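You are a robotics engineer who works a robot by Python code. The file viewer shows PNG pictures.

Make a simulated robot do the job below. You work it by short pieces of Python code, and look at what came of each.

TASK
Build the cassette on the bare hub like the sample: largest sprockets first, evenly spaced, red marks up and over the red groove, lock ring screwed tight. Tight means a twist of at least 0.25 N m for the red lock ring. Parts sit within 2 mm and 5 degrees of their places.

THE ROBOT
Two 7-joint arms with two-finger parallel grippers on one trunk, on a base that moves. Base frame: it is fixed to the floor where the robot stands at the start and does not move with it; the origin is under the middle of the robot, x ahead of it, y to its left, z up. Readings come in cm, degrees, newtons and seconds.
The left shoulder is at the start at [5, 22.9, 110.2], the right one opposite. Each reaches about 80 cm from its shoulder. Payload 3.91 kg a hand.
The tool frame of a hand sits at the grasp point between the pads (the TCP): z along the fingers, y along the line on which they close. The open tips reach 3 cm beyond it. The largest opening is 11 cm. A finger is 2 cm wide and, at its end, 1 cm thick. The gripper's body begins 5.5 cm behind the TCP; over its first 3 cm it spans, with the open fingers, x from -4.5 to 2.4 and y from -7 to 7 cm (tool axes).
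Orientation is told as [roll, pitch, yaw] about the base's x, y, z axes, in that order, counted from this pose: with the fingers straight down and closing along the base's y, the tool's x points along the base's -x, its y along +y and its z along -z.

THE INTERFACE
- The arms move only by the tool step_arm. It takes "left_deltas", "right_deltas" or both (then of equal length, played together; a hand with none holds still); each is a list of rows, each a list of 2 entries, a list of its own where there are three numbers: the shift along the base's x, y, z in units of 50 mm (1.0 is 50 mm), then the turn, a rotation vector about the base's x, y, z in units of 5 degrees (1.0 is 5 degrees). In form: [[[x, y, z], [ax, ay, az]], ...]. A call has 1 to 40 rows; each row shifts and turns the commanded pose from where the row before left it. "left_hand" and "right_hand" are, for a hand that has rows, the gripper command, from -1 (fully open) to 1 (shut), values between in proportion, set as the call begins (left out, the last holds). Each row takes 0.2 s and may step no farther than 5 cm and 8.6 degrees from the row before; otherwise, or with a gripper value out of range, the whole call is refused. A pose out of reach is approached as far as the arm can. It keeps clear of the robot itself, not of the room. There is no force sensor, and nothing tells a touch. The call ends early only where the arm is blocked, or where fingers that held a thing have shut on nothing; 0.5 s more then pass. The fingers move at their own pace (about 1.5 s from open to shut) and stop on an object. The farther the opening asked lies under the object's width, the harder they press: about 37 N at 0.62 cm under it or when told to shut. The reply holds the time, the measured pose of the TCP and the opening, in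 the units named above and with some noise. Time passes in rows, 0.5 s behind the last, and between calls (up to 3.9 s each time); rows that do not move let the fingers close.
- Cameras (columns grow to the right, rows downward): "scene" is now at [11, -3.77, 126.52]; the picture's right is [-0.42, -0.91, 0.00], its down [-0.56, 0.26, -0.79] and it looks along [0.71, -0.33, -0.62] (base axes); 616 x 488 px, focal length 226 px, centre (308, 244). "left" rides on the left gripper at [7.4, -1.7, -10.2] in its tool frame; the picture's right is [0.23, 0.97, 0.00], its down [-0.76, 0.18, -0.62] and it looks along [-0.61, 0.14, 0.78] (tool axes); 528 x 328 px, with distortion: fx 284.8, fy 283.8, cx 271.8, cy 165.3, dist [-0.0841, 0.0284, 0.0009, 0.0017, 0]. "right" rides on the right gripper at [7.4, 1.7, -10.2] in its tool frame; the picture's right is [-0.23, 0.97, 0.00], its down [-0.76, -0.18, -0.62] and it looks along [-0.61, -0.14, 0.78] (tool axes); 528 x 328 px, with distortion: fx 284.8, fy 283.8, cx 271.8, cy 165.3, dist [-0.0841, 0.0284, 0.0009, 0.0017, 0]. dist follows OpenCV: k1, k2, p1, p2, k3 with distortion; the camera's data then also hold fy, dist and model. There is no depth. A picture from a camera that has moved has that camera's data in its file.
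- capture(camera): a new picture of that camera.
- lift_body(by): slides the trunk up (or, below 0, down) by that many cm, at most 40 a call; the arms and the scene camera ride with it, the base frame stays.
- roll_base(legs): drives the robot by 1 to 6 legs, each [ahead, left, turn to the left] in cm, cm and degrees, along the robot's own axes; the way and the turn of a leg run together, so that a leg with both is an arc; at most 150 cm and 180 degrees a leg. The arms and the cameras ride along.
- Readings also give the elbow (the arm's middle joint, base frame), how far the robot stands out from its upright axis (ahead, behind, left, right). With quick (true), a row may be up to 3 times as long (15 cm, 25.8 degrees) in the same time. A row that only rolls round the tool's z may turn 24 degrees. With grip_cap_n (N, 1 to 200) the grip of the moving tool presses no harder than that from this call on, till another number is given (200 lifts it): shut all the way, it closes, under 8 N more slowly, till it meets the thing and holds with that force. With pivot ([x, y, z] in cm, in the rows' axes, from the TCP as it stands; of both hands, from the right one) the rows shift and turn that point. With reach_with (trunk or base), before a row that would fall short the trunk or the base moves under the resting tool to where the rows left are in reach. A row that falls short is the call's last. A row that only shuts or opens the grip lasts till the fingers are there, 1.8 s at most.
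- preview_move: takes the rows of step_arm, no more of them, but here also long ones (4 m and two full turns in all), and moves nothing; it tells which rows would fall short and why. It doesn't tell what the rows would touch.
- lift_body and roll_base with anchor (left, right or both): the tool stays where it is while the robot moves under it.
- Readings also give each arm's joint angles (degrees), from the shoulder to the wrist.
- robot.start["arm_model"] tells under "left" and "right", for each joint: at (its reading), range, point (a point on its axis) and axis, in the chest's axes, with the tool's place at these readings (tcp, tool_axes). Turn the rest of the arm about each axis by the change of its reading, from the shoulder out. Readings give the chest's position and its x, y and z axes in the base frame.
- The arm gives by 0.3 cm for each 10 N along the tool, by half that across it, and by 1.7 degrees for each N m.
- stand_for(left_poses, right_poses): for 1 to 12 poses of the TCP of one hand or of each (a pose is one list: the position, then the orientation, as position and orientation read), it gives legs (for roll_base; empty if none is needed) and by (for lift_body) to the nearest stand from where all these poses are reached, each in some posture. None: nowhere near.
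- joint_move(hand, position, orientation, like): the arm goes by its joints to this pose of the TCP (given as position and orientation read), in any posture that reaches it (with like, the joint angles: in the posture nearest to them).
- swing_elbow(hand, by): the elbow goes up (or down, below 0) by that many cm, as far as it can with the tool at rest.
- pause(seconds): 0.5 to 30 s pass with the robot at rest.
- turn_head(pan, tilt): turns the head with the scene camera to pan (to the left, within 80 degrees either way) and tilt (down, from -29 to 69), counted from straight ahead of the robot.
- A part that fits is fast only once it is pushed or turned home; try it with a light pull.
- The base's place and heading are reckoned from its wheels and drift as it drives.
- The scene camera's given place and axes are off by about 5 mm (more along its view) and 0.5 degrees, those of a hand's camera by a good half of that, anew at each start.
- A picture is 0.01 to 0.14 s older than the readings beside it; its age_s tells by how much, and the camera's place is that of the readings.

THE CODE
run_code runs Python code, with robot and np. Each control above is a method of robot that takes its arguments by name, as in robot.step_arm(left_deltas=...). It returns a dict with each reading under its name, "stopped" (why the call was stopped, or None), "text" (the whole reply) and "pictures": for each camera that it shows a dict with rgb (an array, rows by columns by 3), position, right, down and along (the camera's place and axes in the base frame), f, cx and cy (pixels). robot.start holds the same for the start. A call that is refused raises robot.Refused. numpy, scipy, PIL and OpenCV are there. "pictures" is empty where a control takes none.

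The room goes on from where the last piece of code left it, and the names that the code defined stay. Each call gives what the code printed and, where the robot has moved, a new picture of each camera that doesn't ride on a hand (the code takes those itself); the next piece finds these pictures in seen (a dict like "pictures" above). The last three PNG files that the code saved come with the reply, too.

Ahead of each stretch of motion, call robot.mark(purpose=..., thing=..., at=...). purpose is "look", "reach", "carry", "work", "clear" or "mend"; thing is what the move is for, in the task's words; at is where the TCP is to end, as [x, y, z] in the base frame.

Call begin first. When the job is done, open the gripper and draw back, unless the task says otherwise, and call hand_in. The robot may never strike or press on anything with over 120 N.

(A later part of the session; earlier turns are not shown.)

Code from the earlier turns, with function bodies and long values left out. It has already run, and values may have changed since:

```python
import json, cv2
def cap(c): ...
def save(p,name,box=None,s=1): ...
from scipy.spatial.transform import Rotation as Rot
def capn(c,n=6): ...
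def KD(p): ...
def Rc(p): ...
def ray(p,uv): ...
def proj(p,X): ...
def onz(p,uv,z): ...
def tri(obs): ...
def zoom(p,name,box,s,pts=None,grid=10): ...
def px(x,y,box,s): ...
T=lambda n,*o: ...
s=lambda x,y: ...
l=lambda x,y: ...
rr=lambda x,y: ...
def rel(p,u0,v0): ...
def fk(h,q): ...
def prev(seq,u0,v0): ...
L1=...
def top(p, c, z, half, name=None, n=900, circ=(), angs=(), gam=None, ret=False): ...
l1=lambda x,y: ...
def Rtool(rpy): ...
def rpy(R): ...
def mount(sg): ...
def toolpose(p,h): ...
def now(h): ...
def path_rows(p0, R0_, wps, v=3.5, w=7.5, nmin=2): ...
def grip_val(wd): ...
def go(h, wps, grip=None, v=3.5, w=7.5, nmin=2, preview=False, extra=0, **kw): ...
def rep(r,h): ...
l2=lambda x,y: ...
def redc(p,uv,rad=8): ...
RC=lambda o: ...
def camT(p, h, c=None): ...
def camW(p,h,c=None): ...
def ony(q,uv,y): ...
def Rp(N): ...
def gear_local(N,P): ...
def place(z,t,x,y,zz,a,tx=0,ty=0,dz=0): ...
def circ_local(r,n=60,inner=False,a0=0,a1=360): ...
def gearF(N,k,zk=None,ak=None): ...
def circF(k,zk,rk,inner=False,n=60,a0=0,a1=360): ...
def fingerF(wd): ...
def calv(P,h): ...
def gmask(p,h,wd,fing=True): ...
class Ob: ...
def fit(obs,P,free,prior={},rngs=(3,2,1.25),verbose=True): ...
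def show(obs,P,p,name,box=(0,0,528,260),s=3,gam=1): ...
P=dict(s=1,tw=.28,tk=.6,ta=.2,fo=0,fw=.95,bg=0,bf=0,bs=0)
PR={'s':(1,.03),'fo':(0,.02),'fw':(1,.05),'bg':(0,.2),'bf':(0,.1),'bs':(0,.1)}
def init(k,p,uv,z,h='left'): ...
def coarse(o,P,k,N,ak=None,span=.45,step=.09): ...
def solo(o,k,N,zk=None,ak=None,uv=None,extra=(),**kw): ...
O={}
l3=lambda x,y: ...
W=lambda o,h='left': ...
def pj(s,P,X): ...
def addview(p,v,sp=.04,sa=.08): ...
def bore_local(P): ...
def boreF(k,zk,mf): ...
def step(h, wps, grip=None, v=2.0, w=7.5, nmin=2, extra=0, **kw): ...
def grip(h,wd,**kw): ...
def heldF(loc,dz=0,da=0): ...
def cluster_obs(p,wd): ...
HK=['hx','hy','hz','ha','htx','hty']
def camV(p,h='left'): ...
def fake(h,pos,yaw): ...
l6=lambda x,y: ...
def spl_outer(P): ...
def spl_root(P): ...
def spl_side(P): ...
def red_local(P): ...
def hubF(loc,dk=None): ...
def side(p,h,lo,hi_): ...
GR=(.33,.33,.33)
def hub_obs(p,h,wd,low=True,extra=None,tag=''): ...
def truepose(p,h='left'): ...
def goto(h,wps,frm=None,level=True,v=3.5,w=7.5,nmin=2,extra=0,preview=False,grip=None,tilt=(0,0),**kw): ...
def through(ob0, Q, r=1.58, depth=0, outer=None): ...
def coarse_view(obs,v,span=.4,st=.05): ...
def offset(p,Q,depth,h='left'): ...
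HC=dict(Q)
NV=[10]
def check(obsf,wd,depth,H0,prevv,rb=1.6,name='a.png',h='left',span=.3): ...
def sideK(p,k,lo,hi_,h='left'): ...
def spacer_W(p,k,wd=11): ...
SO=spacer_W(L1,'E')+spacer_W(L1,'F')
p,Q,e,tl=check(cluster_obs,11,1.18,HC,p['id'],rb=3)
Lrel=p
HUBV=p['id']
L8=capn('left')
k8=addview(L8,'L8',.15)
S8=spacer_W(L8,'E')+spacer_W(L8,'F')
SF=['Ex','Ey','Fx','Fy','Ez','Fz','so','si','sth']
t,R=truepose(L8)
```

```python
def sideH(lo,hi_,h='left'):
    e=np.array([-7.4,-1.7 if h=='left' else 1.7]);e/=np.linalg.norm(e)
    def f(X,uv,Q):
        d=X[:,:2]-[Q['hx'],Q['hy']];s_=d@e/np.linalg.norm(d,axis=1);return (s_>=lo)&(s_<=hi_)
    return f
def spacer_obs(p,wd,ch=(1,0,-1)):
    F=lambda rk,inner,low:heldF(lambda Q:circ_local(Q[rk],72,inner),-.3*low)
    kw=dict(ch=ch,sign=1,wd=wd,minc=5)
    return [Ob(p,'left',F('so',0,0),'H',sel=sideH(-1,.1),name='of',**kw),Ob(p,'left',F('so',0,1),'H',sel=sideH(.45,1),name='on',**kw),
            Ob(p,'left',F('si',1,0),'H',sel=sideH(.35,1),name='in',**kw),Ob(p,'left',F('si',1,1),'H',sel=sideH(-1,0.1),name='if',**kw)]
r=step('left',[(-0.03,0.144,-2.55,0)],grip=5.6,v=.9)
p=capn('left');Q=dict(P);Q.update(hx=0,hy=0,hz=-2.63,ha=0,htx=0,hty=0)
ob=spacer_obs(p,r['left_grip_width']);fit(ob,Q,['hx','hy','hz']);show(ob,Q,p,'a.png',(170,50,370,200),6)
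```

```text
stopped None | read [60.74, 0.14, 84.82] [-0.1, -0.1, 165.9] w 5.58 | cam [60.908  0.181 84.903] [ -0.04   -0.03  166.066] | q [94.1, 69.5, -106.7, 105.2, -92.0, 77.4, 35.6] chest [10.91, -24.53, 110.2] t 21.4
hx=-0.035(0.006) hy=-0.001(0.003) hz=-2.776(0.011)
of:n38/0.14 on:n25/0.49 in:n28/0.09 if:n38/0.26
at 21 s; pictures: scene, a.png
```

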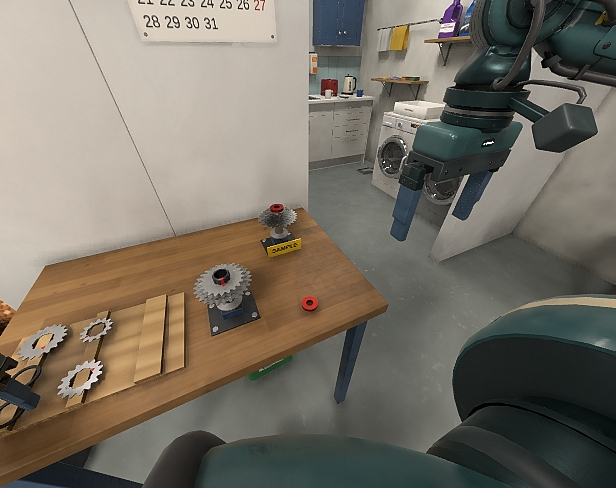

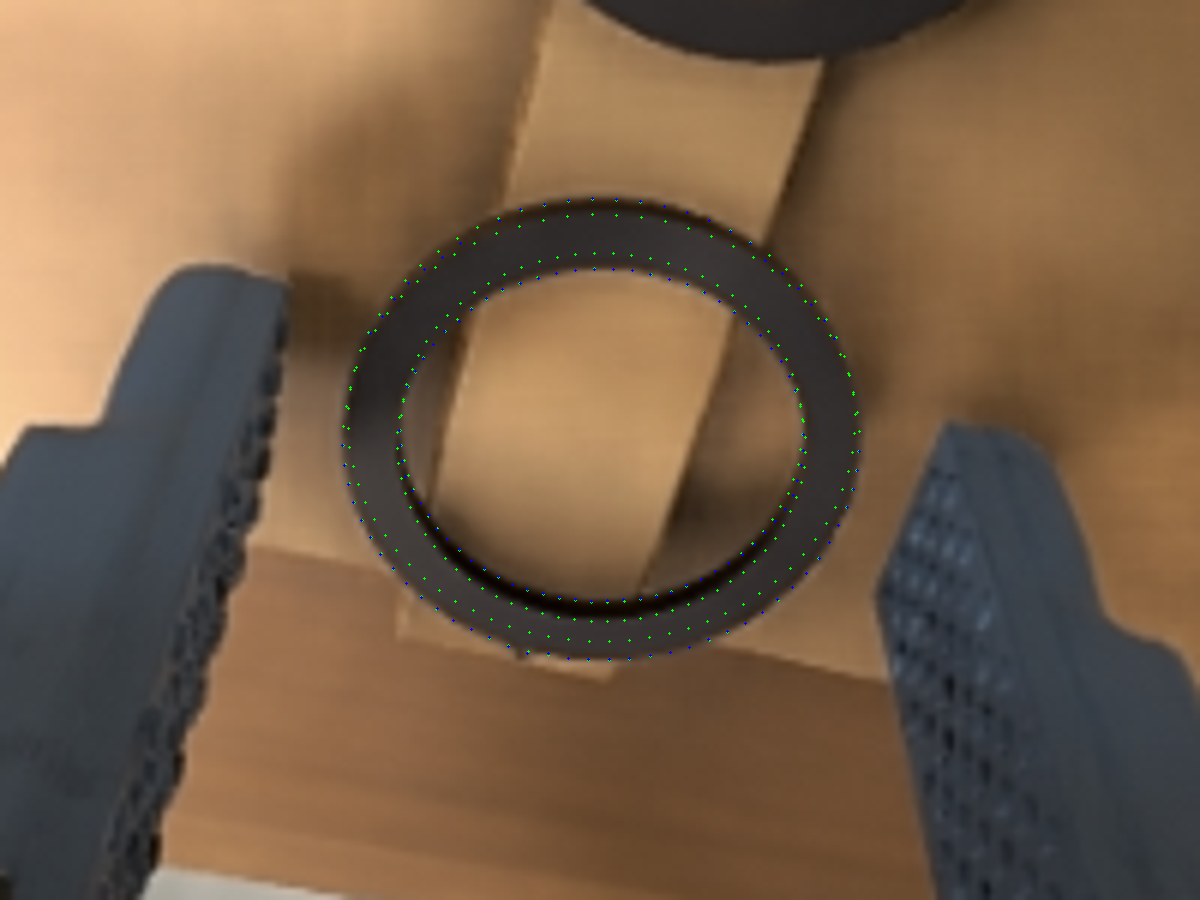

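```python
r=step('left',[(0.02,0,-0.15,0)],nmin=1)
r=grip('left',0,grip_cap_n=25)
p=capn('left');Q.update(hx=0,hy=0,hz=-2.63)
ob=spacer_obs(p,r['left_grip_width']);fit(ob,Q,['hx','hy','hz']);fit(ob,Q,['hx','hy','hz','htx','hty']);show(ob,Q,p,'a.png',(170,50,370,200),6)
```

```text
stopped None | read [60.71, 0.02, 84.5] [-0.1, -0.1, 165.9] w 5.58 | cam [60.687  0.043 84.836] [ -0.106   0.005 165.976] | q [93.9, 69.4, -106.7, 105.3, -92.2, 77.1, 35.8] chest [10.91, -24.53, 110.2] t 22.1
stopped None | read [60.76, 0.07, 84.49] [-0.1, -0.1, 165.9] w 4.4 | cam [60.728  0.085 84.826] [ -0.101   0.011 165.952] | q [93.8, 69.4, -106.7, 105.2, -92.1, 77.1, 35.6] chest [10.91, -24.53, 110.2] t 23.1
hx=-0.087(0.007) hy=0.001(0.003) hz=-2.569(0.011)
of:n25/0.12 on:n22/0.42 in:n28/0.10 if:n38/0.24
hx=-0.117(0.015) hy=-0.005(0.005) hz=-2.512(0.027) htx=-0.039(0.210) hty=0.609(0.279)
of:n25/0.12 on:n21/0.42 in:n28/0.10 if:n38/0.16
at 23 s; pictures: scene, a.png
```

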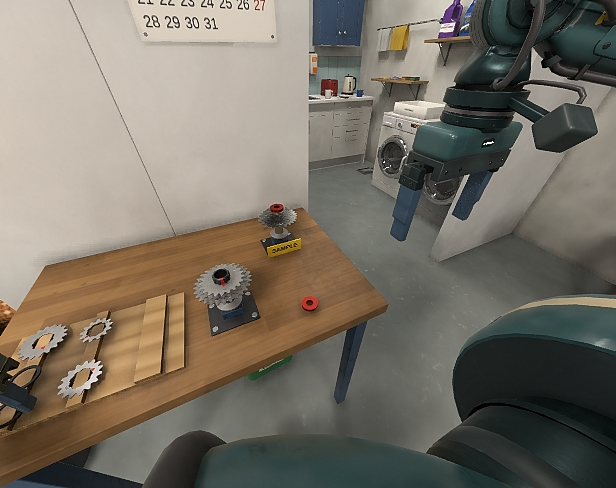

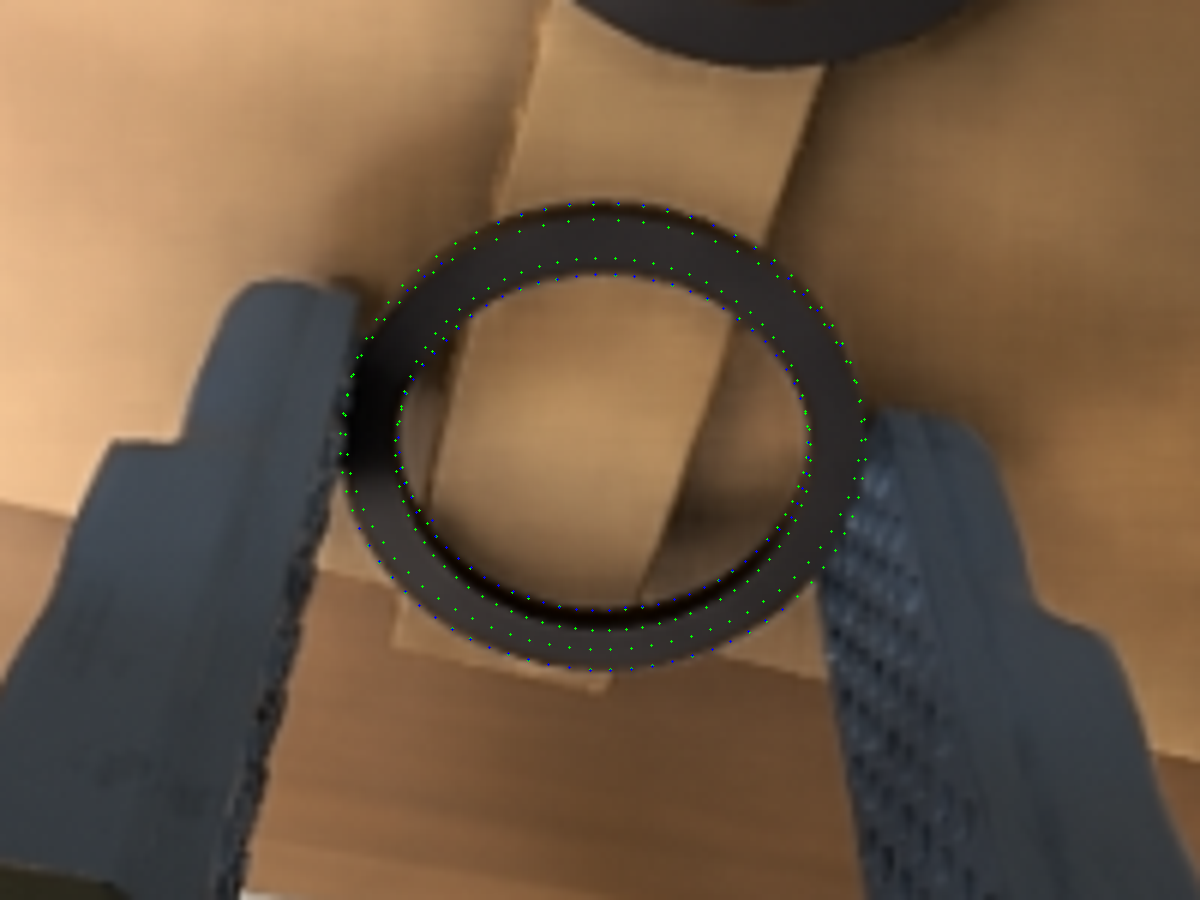

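```python
fit(ob,Q,['hx','hy','hz'],verbose=False) ;HS=dict(Q);HS.update(hx=-.087,hy=0,hz=-2.57,htx=0,hty=0)
t0=np.array([P['Fx'],P['Fy'],P['Fz']])-Rot.from_euler('z',166,degrees=True).apply([HS['hx'],HS['hy'],HS['hz']])
def over(H,yaw): return np.array([P['Hx'],P['Hy']])-Rot.from_euler('z',yaw,degrees=True).apply([H['hx'],H['hy'],0])[:2]
x,y=over(HS,166)
robot.mark(purpose='carry',thing='first spacer',at=[float(x),float(y),94.8])
r=goto('left',[(t0[0],t0[1],87,166),(60.2,-6,95,166),(57.8,-31,98.5,166),(x,y,96.75,166)],frm=(t0,now('left')[1]),level=False,v=4)
p=capn('left');zoom(p,'a.png',(170,50,370,200),6)
```

```text
stopped None | read [57.37, -36.91, 96.43] [-0.1, -0.1, 165.9] w 4.4 | cam [ 57.418 -36.919  96.493] [ -0.058  -0.036 166.017] | q [102.2, 9.7, -97.4, 79.2, -77.1, 87.3, 68.1] chest [10.91, -24.53, 110.2] t 26.1
at 26 s; pictures: scene, a.png
```

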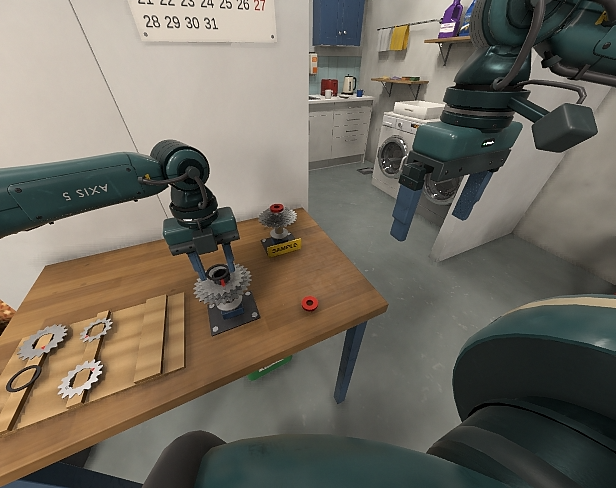

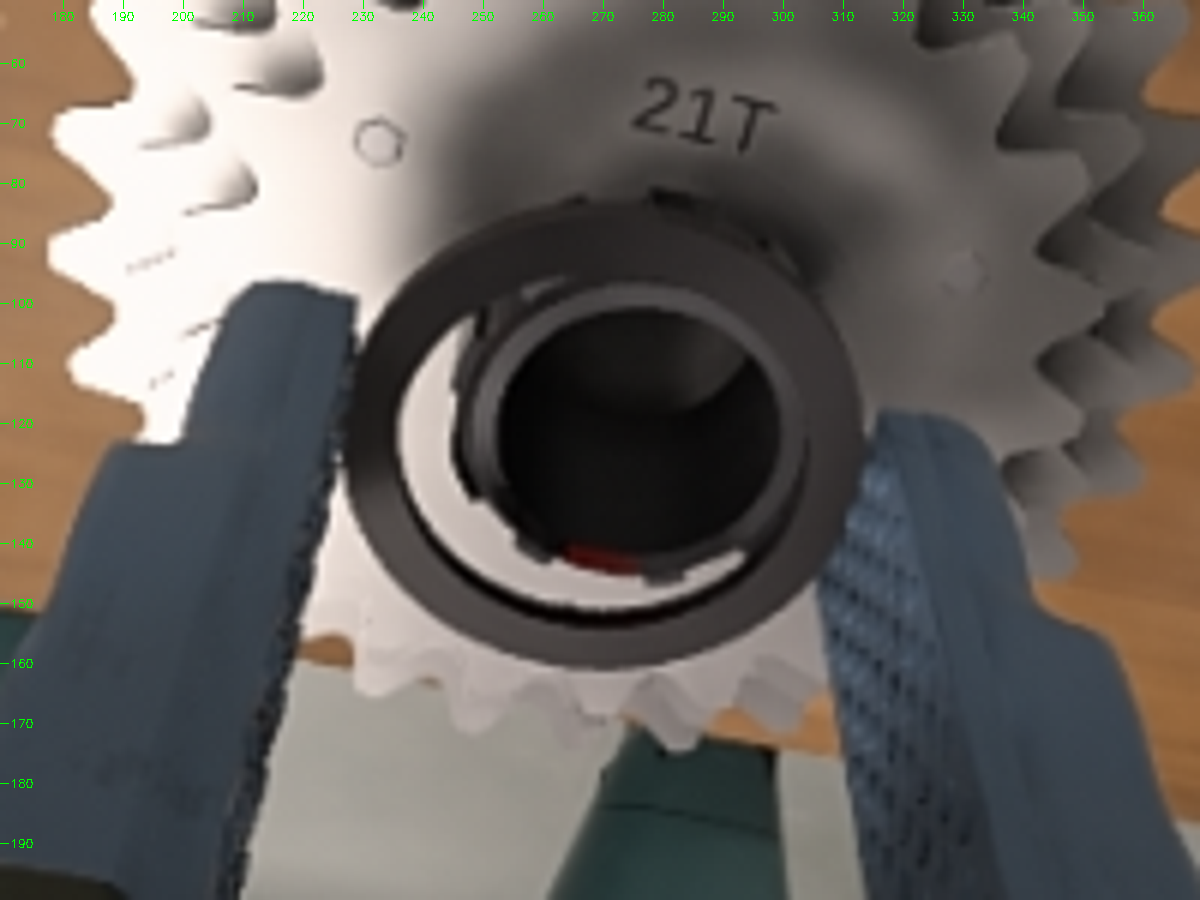

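```python
P.update(Kx=P['Hx']+.03,Ky=P['Hy'],Kz=91.74,Ka=165.93)
def stackF(N,k,dz=0): return lambda P: place(*gear_local(N,P),P[k+'x'],P[k+'y'],P[k+'z']+dz,P[k+'a']+180/N)
def outside(ob0,Q,r,depth):
    polys=[ob0.pj(Q,heldF(lambda Q:circ_local(r,40),-d)(Q)[0]).astype(np.float32) for d in {0,depth}]
    return lambda X,uv,P: np.array([all(cv2.pointPolygonTest(pl,(float(u),float(v)),True)<-2 for pl in polys) for u,v in uv])
STACK=[(28,'K',-1),(24,'K',-.49),(21,'K',0)]
def stack_obs(p,h,wd,sel=None):
    return [Ob(p,h,stackF(*s_),ch=(-.6,0,1) if s_[0]==28 else GR,wd=wd,bias=None if s_[0]==28 else 'bg',sel=sel,minc=6 if s_[0]==28 else 8,sig=.35 if s_[0]==28 else .4,name='K%d'%s_[0]) for s_ in STACK]
def locate(p,h,wd,Q,ob,depth,rb,ro,guess=None,span=.4,name='a.png'):
    NV[0]+=1;v='V%d'%NV[0];ks=addview(p,v,.25,.1)
    if guess is not None:
        for i in range(3):P[ks[i]]=guess[i]
    Hh=hub_obs(p,h,wd,low=False,extra=through(ob[0],Q,rb,depth) if ob else None) if rb else []
    Hh+=stack_obs(p,h,wd,outside(ob[0],Q,ro,depth) if ob else None)
    coarse_view(Hh,v,span);fit(Hh,P,ks,PR,rngs=(2.5,1.5,1.25))
    if name: show(Hh,P,p,name,(150,0,400,200),5.5,.7)
    return Hh,ks
Hrel=hub_obs(Lrel,'left',11,low=False)+stack_obs(Lrel,'left',11);krel=[HUBV+'p%d'%i for i in range(6)]
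Q=dict(P);Q.update({k:HS[k] for k in HK});ob=spacer_obs(p,4.4,GR)
Hh,ks=locate(p,'left',4.4,Q,ob,.3,1.75,2.2,(0,.15,0))
offset(p,Q,.3)
fit(Hh+Hrel,P,ks+krel+['Kx','Ky','Kz','Ka'],PR,rngs=(1.5,1.25));e,tl=offset(p,Q,.3)
HV=[(Hh,ks),(Hrel,krel)]
```

```text
V15p0=0.095(0.006) V15p1=0.198(0.005) V15p2=0.090(0.007) V15p3=-0.055(0.056) V15p4=0.057(0.059) V15p5=-0.018(0.027)
in:n57/0.12 so:n12/0.14 sr:n8/0.13 ss:n5/0.24 red:n15/0.25 K28:n117/0.19 K24:n71/0.27 K21:n77/0.21
true tool [ 57.512 -36.721  96.583] [  0.009  -0.078 165.999] | to hub top [-0.236 -0.312 -0.561 -0.052] | level by [-0.01  -0.078]
V15p0=0.099(0.008) V15p1=0.196(0.005) V15p2=0.101(0.013) V15p3=-0.007(0.061) V15p4=-0.016(0.063) V15p5=0.011(0.062) V14p0=0.134(0.007) V14p1=0.181(0.002) V14p2=-0.021(0.010) V14p3=-0.061(0.050) V14p4=-0.012(0.047) V14p5=0.052(0.061) Kx=57.400(0.008) Ky=-37.049(0.003) Kz=91.746(0.011) Ka=165.970(0.061)
in:n57/0.10 so:n12/0.14 sr:n8/0.18 ss:n5/0.24 red:n15/0.30 K28:n117/0.22 K24:n73/0.28 K21:n80/0.28 in:n60/0.10 so:n17/0.24 sr:n12/0.11 ss:n5/0.20 red:n18/0.22 K28:n139/0.25 K24:n90/0.38 K21:n79/0.21
true tool [ 57.517 -36.723  96.594] [ -0.055  -0.019 166.027] | to hub top [-0.244 -0.313 -0.573 -0.08 ] | level by [-0.058 -0.005]
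at 26 s; pictures: a.png
```

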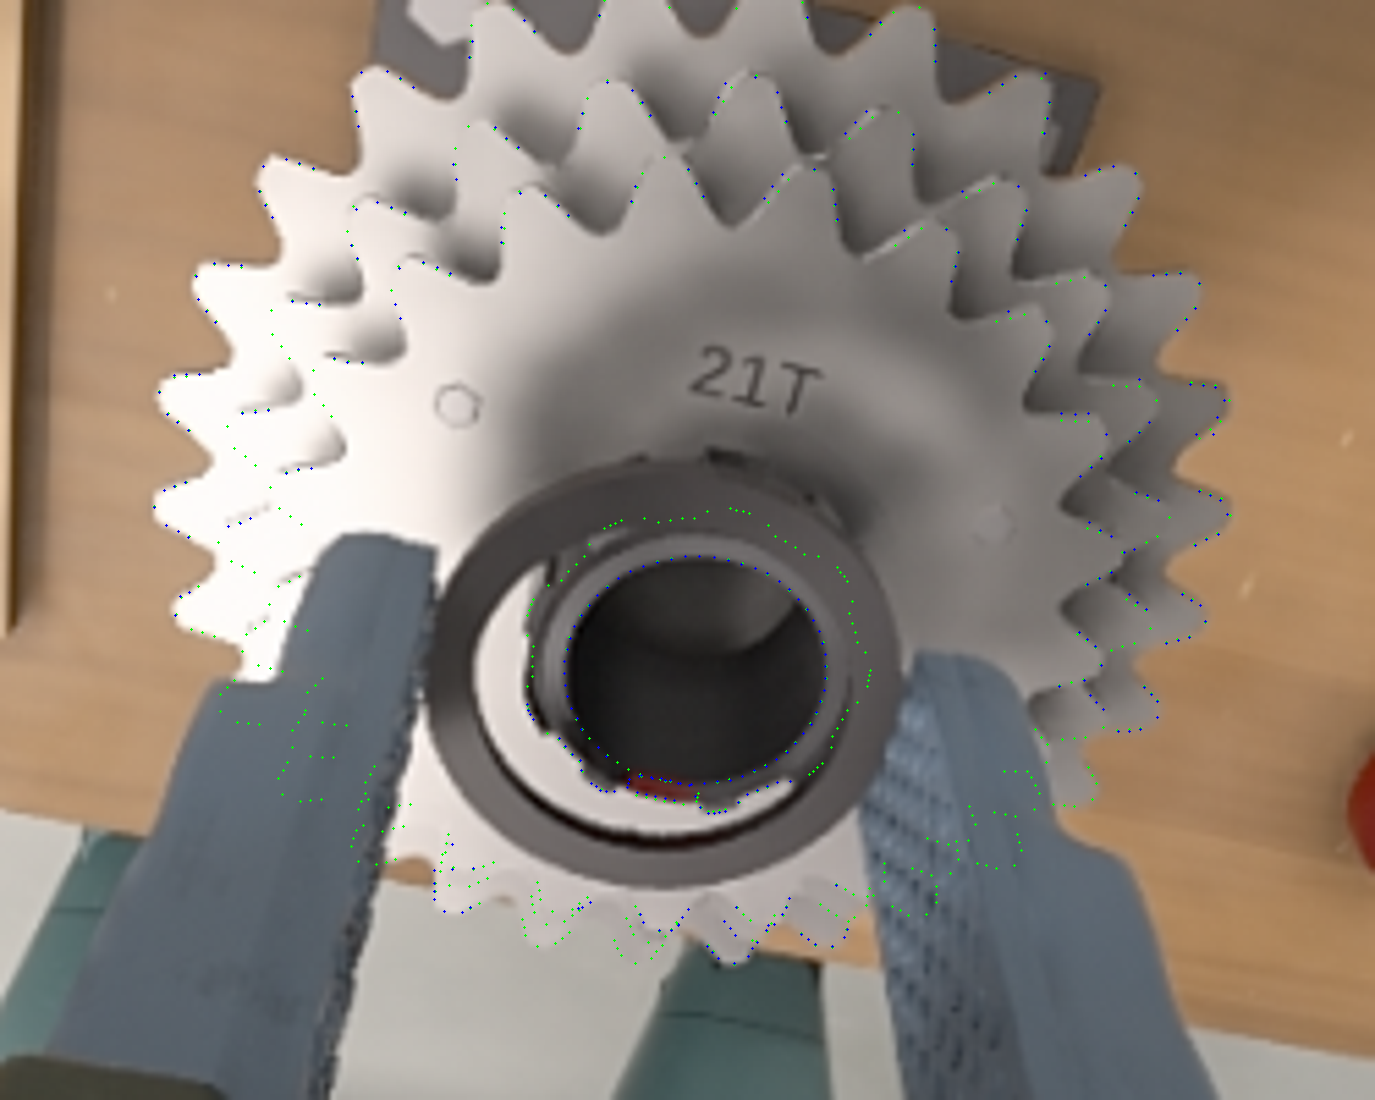

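```python
def gv(p): return [P[p['id']+'p%d'%i] for i in range(3)]
HS.update(hx=-.075,hz=-2.59)
def look(obsf,H,wd,depth,rb,ro,refit=None,guess=(.1,.2,.05),h='left',span=.3):
    p=capn(h);Q=dict(P);Q.update({k:H[k] for k in HK});ob=obsf(p,wd)
    if refit: fit(ob,Q,refit,{},rngs=(2,1.25))
    Hh,ks=locate(p,h,wd,Q,ob,depth,rb,ro,guess,span);e,tl=offset(p,Q,depth,h)
    show(ob,Q,p,'b.png',(180,50,360,200),7,.7);return p,Q,e,tl
r=step('left',[(-0.2,-0.28,-0.25,0),(-0.23,-0.31,-0.5,0)],v=.4)
p,Q,e,tl=look(lambda p,w:spacer_obs(p,w,GR),HS,4.4,.3,1.75,2.2)
```

```text
stopped None | read [56.86, -37.28, 95.99] [-0.1, -0.1, 165.9] w 4.4 | cam [ 56.94  -37.204  96.221] [ -0.061  -0.024 166.052] | q [102.0, 9.3, -97.5, 79.5, -77.3, 86.8, 68.9] chest [10.91, -24.53, 110.2] t 26.9
V16p0=0.189(0.006) V16p1=0.142(0.004) V16p2=0.005(0.007) V16p3=-0.015(0.056) V16p4=-0.005(0.057) V16p5=-0.029(0.027)
in:n60/0.13 so:n17/0.17 sr:n12/0.20 ss:n5/0.13 red:n18/0.17 K28:n110/0.19 K24:n82/0.34 K21:n75/0.25
true tool [ 57.128 -37.062  96.227] [ -0.048  -0.015 166.024] | to hub top [ 0.156  0.025 -0.185 -0.077] | level by [-0.05  -0.003]
at 27 s; pictures: scene, a.png, b.png
```

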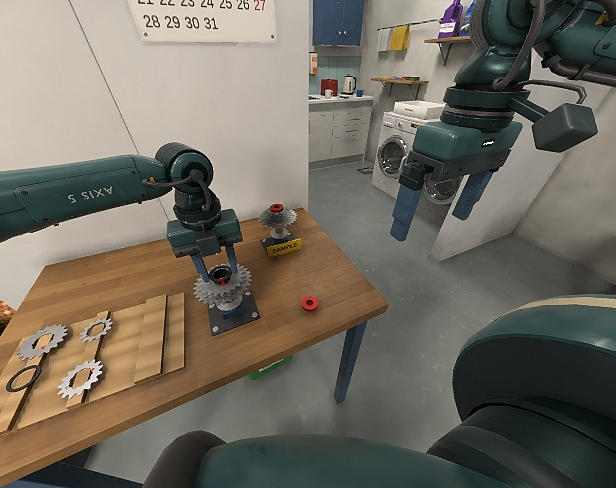

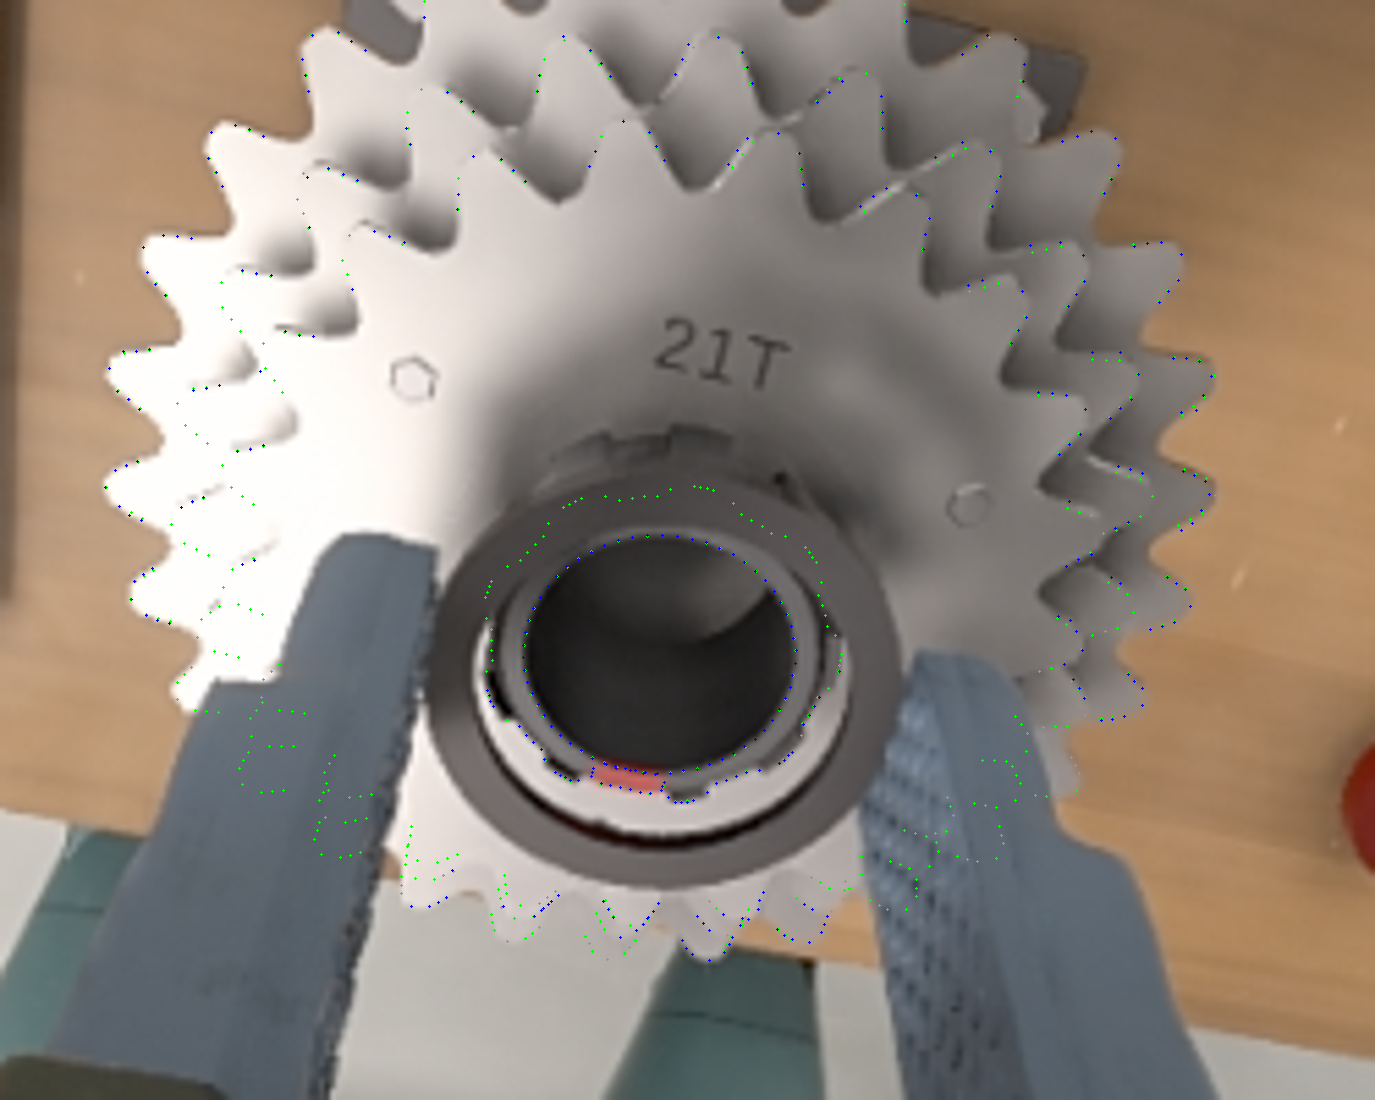

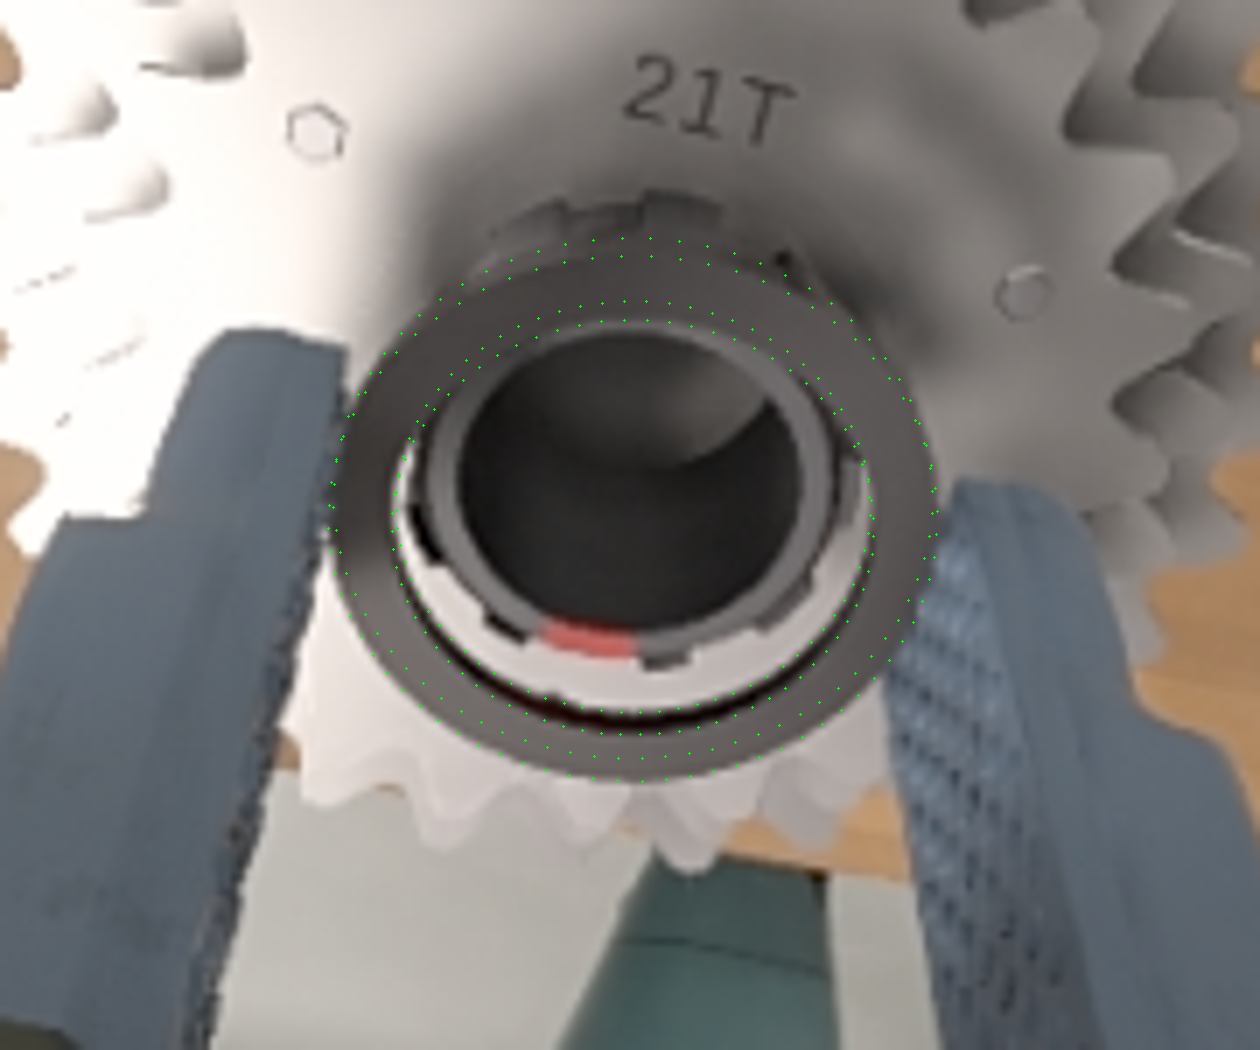

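```python
r=step('left',[(0.14,0.02,-0.2,0)],v=.4)
p,Q,e,tl=look(lambda p,w:spacer_obs(p,w,GR),HS,4.4,.3,1.75,2.2)
```

```text
stopped None | read [57.14, -37.23, 95.92] [0.0, -0.1, 165.9] w 4.4 | cam [ 57.12  -37.272  96.089] [  0.043  -0.056 165.989] | q [101.7, 9.3, -97.7, 79.2, -77.4, 86.7, 68.6] chest [10.91, -24.53, 110.2] t 27.6
V17p0=0.165(0.006) V17p1=0.237(0.004) V17p2=-0.046(0.007) V17p3=0.021(0.055) V17p4=-0.059(0.059) V17p5=0.006(0.027)
in:n60/0.10 so:n12/0.25 sr:n12/0.20 ss:n5/0.12 red:n18/0.10 K28:n114/0.24 K24:n79/0.32 K21:n78/0.19
true tool [ 57.285 -37.035  96.043] [  0.008  -0.004 165.995] | to hub top [-0.001 -0.    -0.001 -0.048] | level by [ 0.007 -0.006]
at 28 s; pictures: scene, a.png, b.png
```

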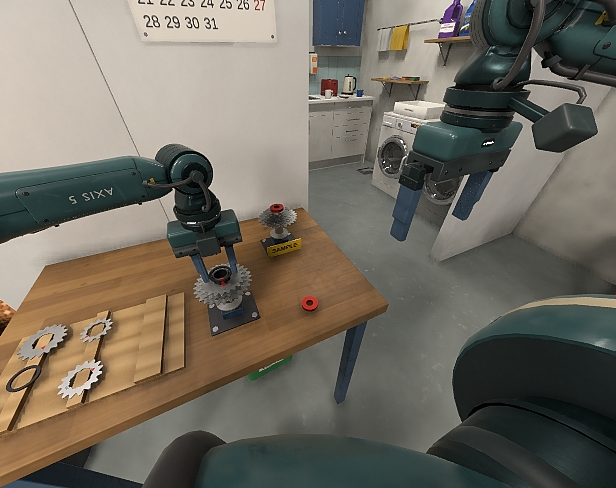

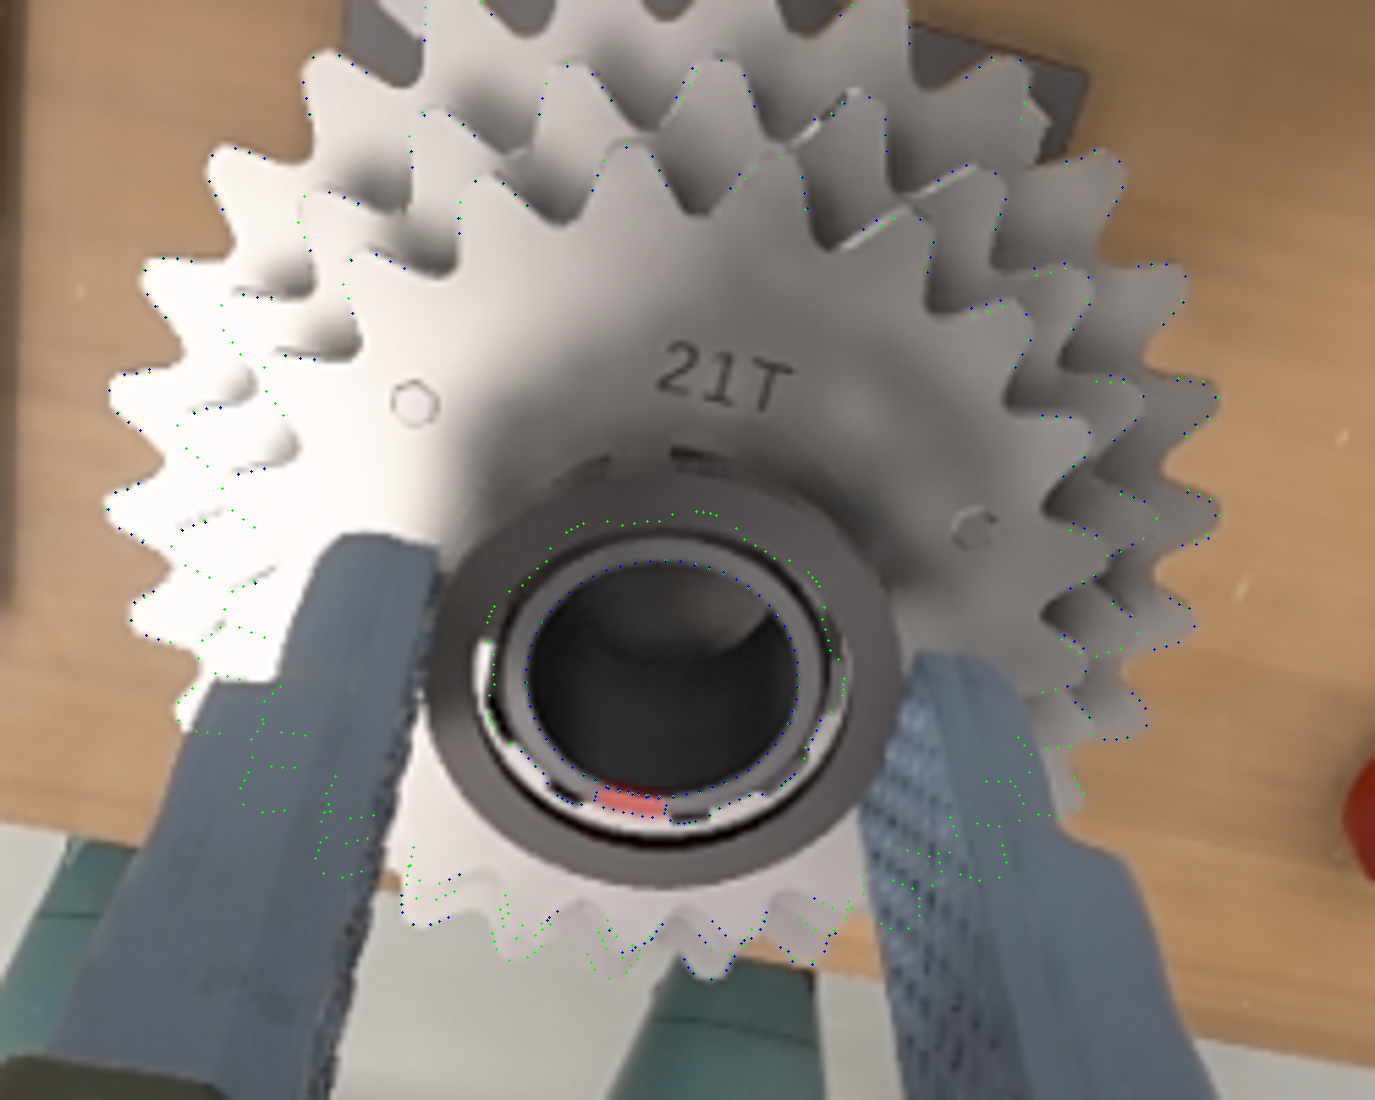

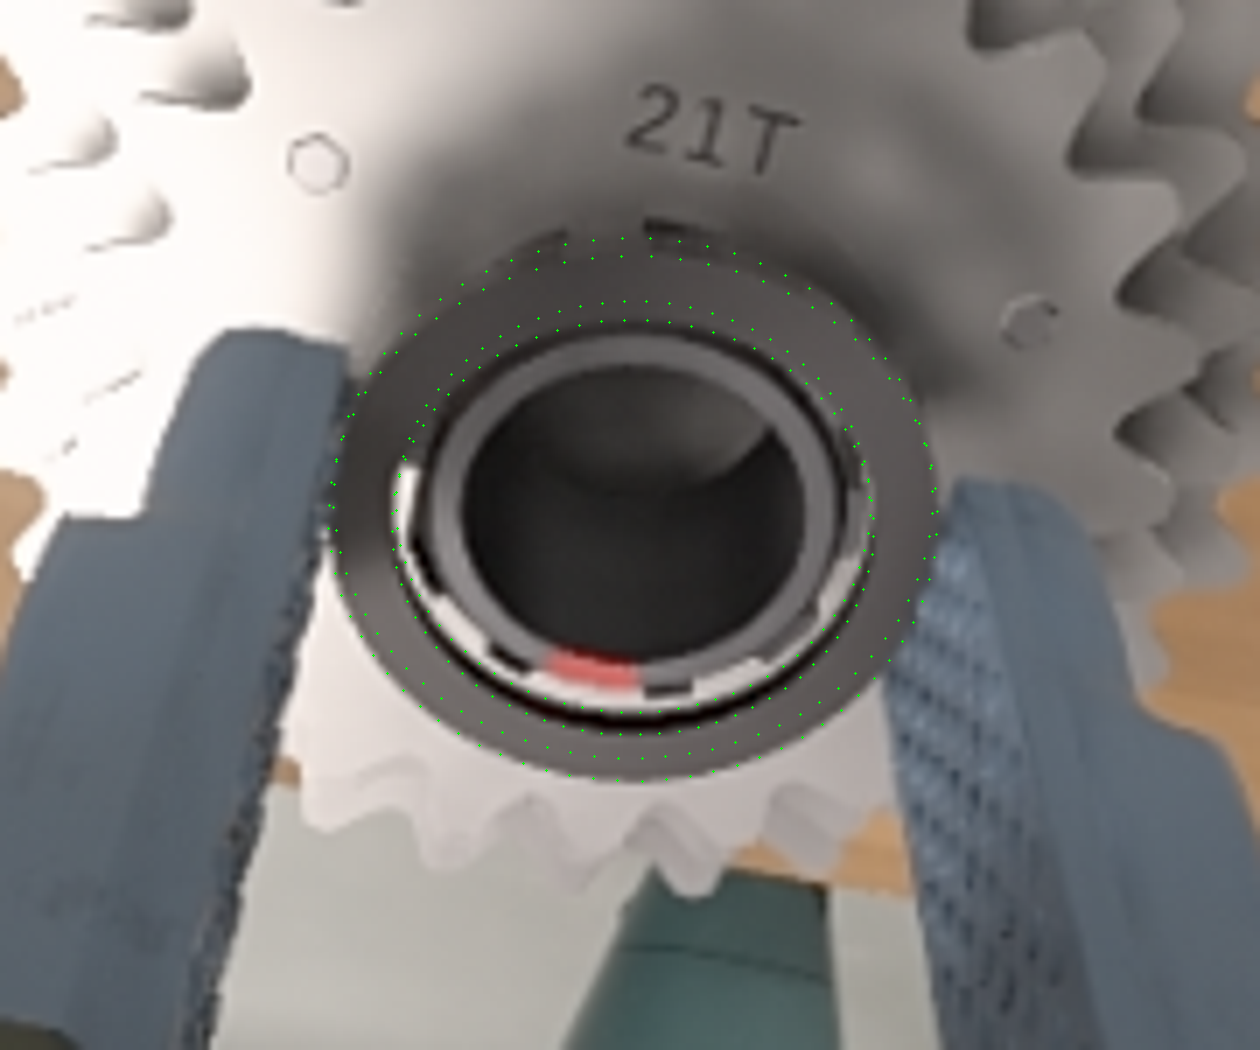

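```python
r=step('left',[(0,0,-0.5,0)],v=.25)
p,Q,e,tl=look(lambda p,w:spacer_obs(p,w,GR),HS,4.4,.3,1.75,2.2)
```

```text
stopped None | read [57.05, -37.24, 95.42] [-0.1, -0.1, 165.9] w 4.4 | cam [ 57.105 -37.171  95.477] [ -0.054   0.007 165.939] | q [101.3, 9.3, -98.0, 79.5, -77.8, 86.2, 68.8] chest [10.92, -24.53, 110.2] t 28.6
V18p0=0.164(0.005) V18p1=0.135(0.004) V18p2=0.055(0.007) V18p3=-0.054(0.055) V18p4=-0.081(0.055) V18p5=0.130(0.026)
in:n60/0.12 so:n0/0.00 sr:n0/0.00 ss:n0/0.00 red:n6/0.06 K28:n117/0.25 K24:n72/0.28 K21:n76/0.17
true tool [ 57.269 -37.036  95.533] [ -0.022   0.098 166.069] | to hub top [ 0.01   0.001  0.509 -0.122] | level by [0.003 0.101]
at 29 s; pictures: scene, a.png, b.png
```

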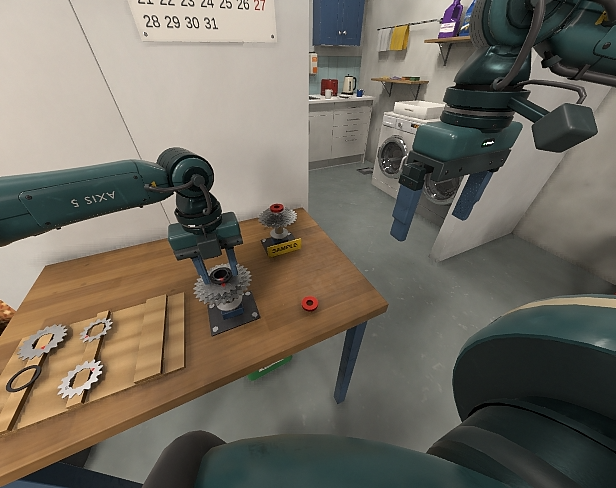

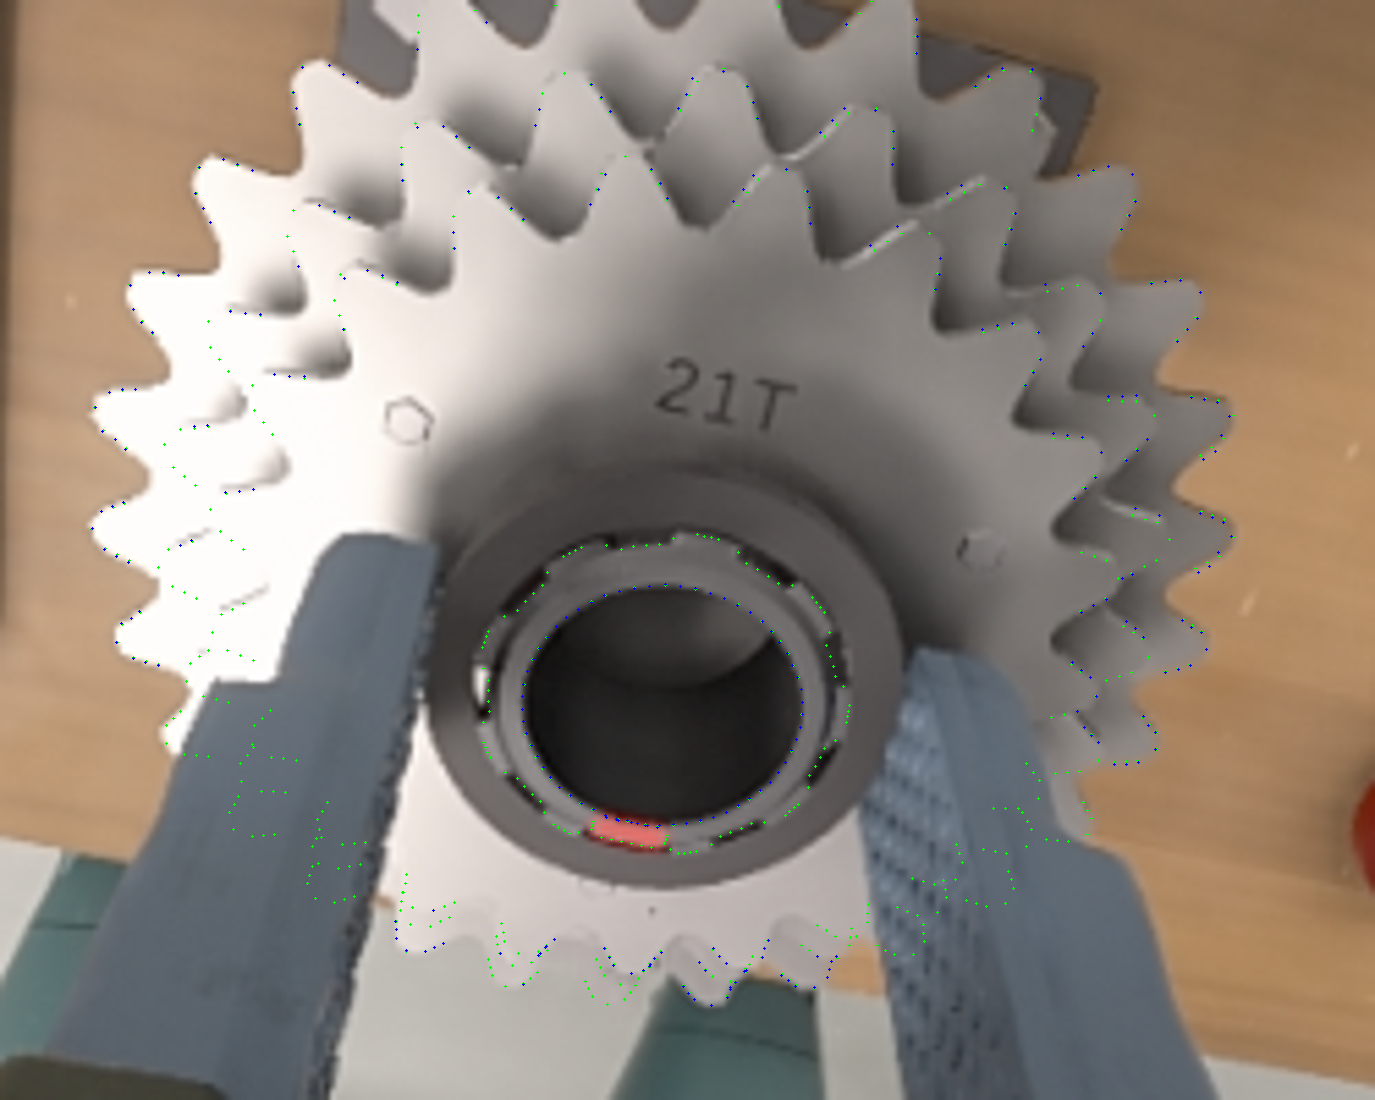

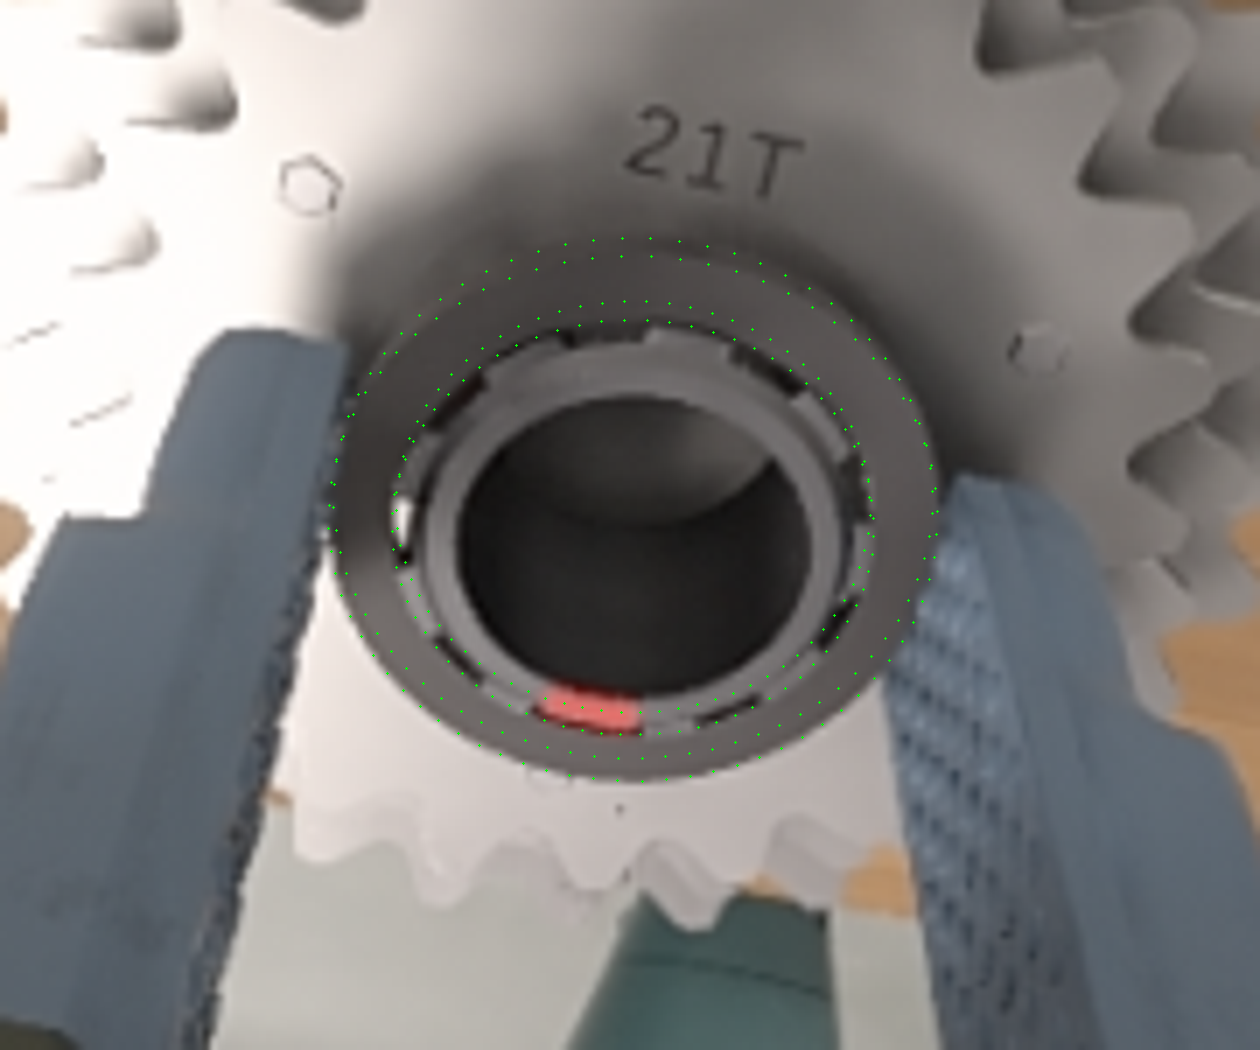

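```python
r=step('left',[(0.0,0,-0.7,0)],v=.5)
robot.mark(purpose='clear',thing='first spacer',at=[57.3,-37.0,98.5])
r=grip('left',9.0)
HS2=dict(HS);HS2['hz']=-2.78
p,Q,e,tl=look(lambda p,w:spacer_obs(p,w,GR)[:2],HS2,9.0,.3,3,2.2,refit=['hx','hy','hz'])
```

```text
stopped None | read [57.17, -37.28, 94.66] [-0.2, -0.2, 166.0] w 4.4 | cam [ 57.199 -37.308  94.934] [ -0.227  -0.009 166.146] | q [100.7, 9.1, -98.3, 79.2, -78.3, 85.8, 68.8] chest [10.91, -24.51, 110.2] t 29.5
stopped None | read [57.14, -37.38, 94.68] [-0.2, -0.2, 166.0] w 9.05 | cam [ 57.141 -37.241  94.861] [ -0.232  -0.061 166.04 ] | q [100.7, 9.1, -98.4, 79.3, -78.3, 85.8, 68.8] chest [10.91, -24.54, 110.2] t 30.4
hx=-0.129(0.007) hy=-0.037(0.003) hz=-2.690(0.013)
of:n26/0.11 on:n26/0.10
V19p0=0.150(0.005) V19p1=0.135(0.004) V19p2=-0.005(0.007) V19p3=0.297(0.061) V19p4=-0.190(0.054) V19p5=-0.024(0.028)
in:n60/0.16 so:n15/0.12 sr:n11/0.33 ss:n5/0.20 red:n18/0.22 K28:n125/0.29 K24:n68/0.64 K21:n94/0.56
true tool [ 57.291 -37.106  94.856] [ -0.566   0.052 166.016] | to hub top [-0.078  0.02   1.285 -0.069] | level by [-0.537  0.187]
at 30 s; pictures: scene, a.png, b.png
```

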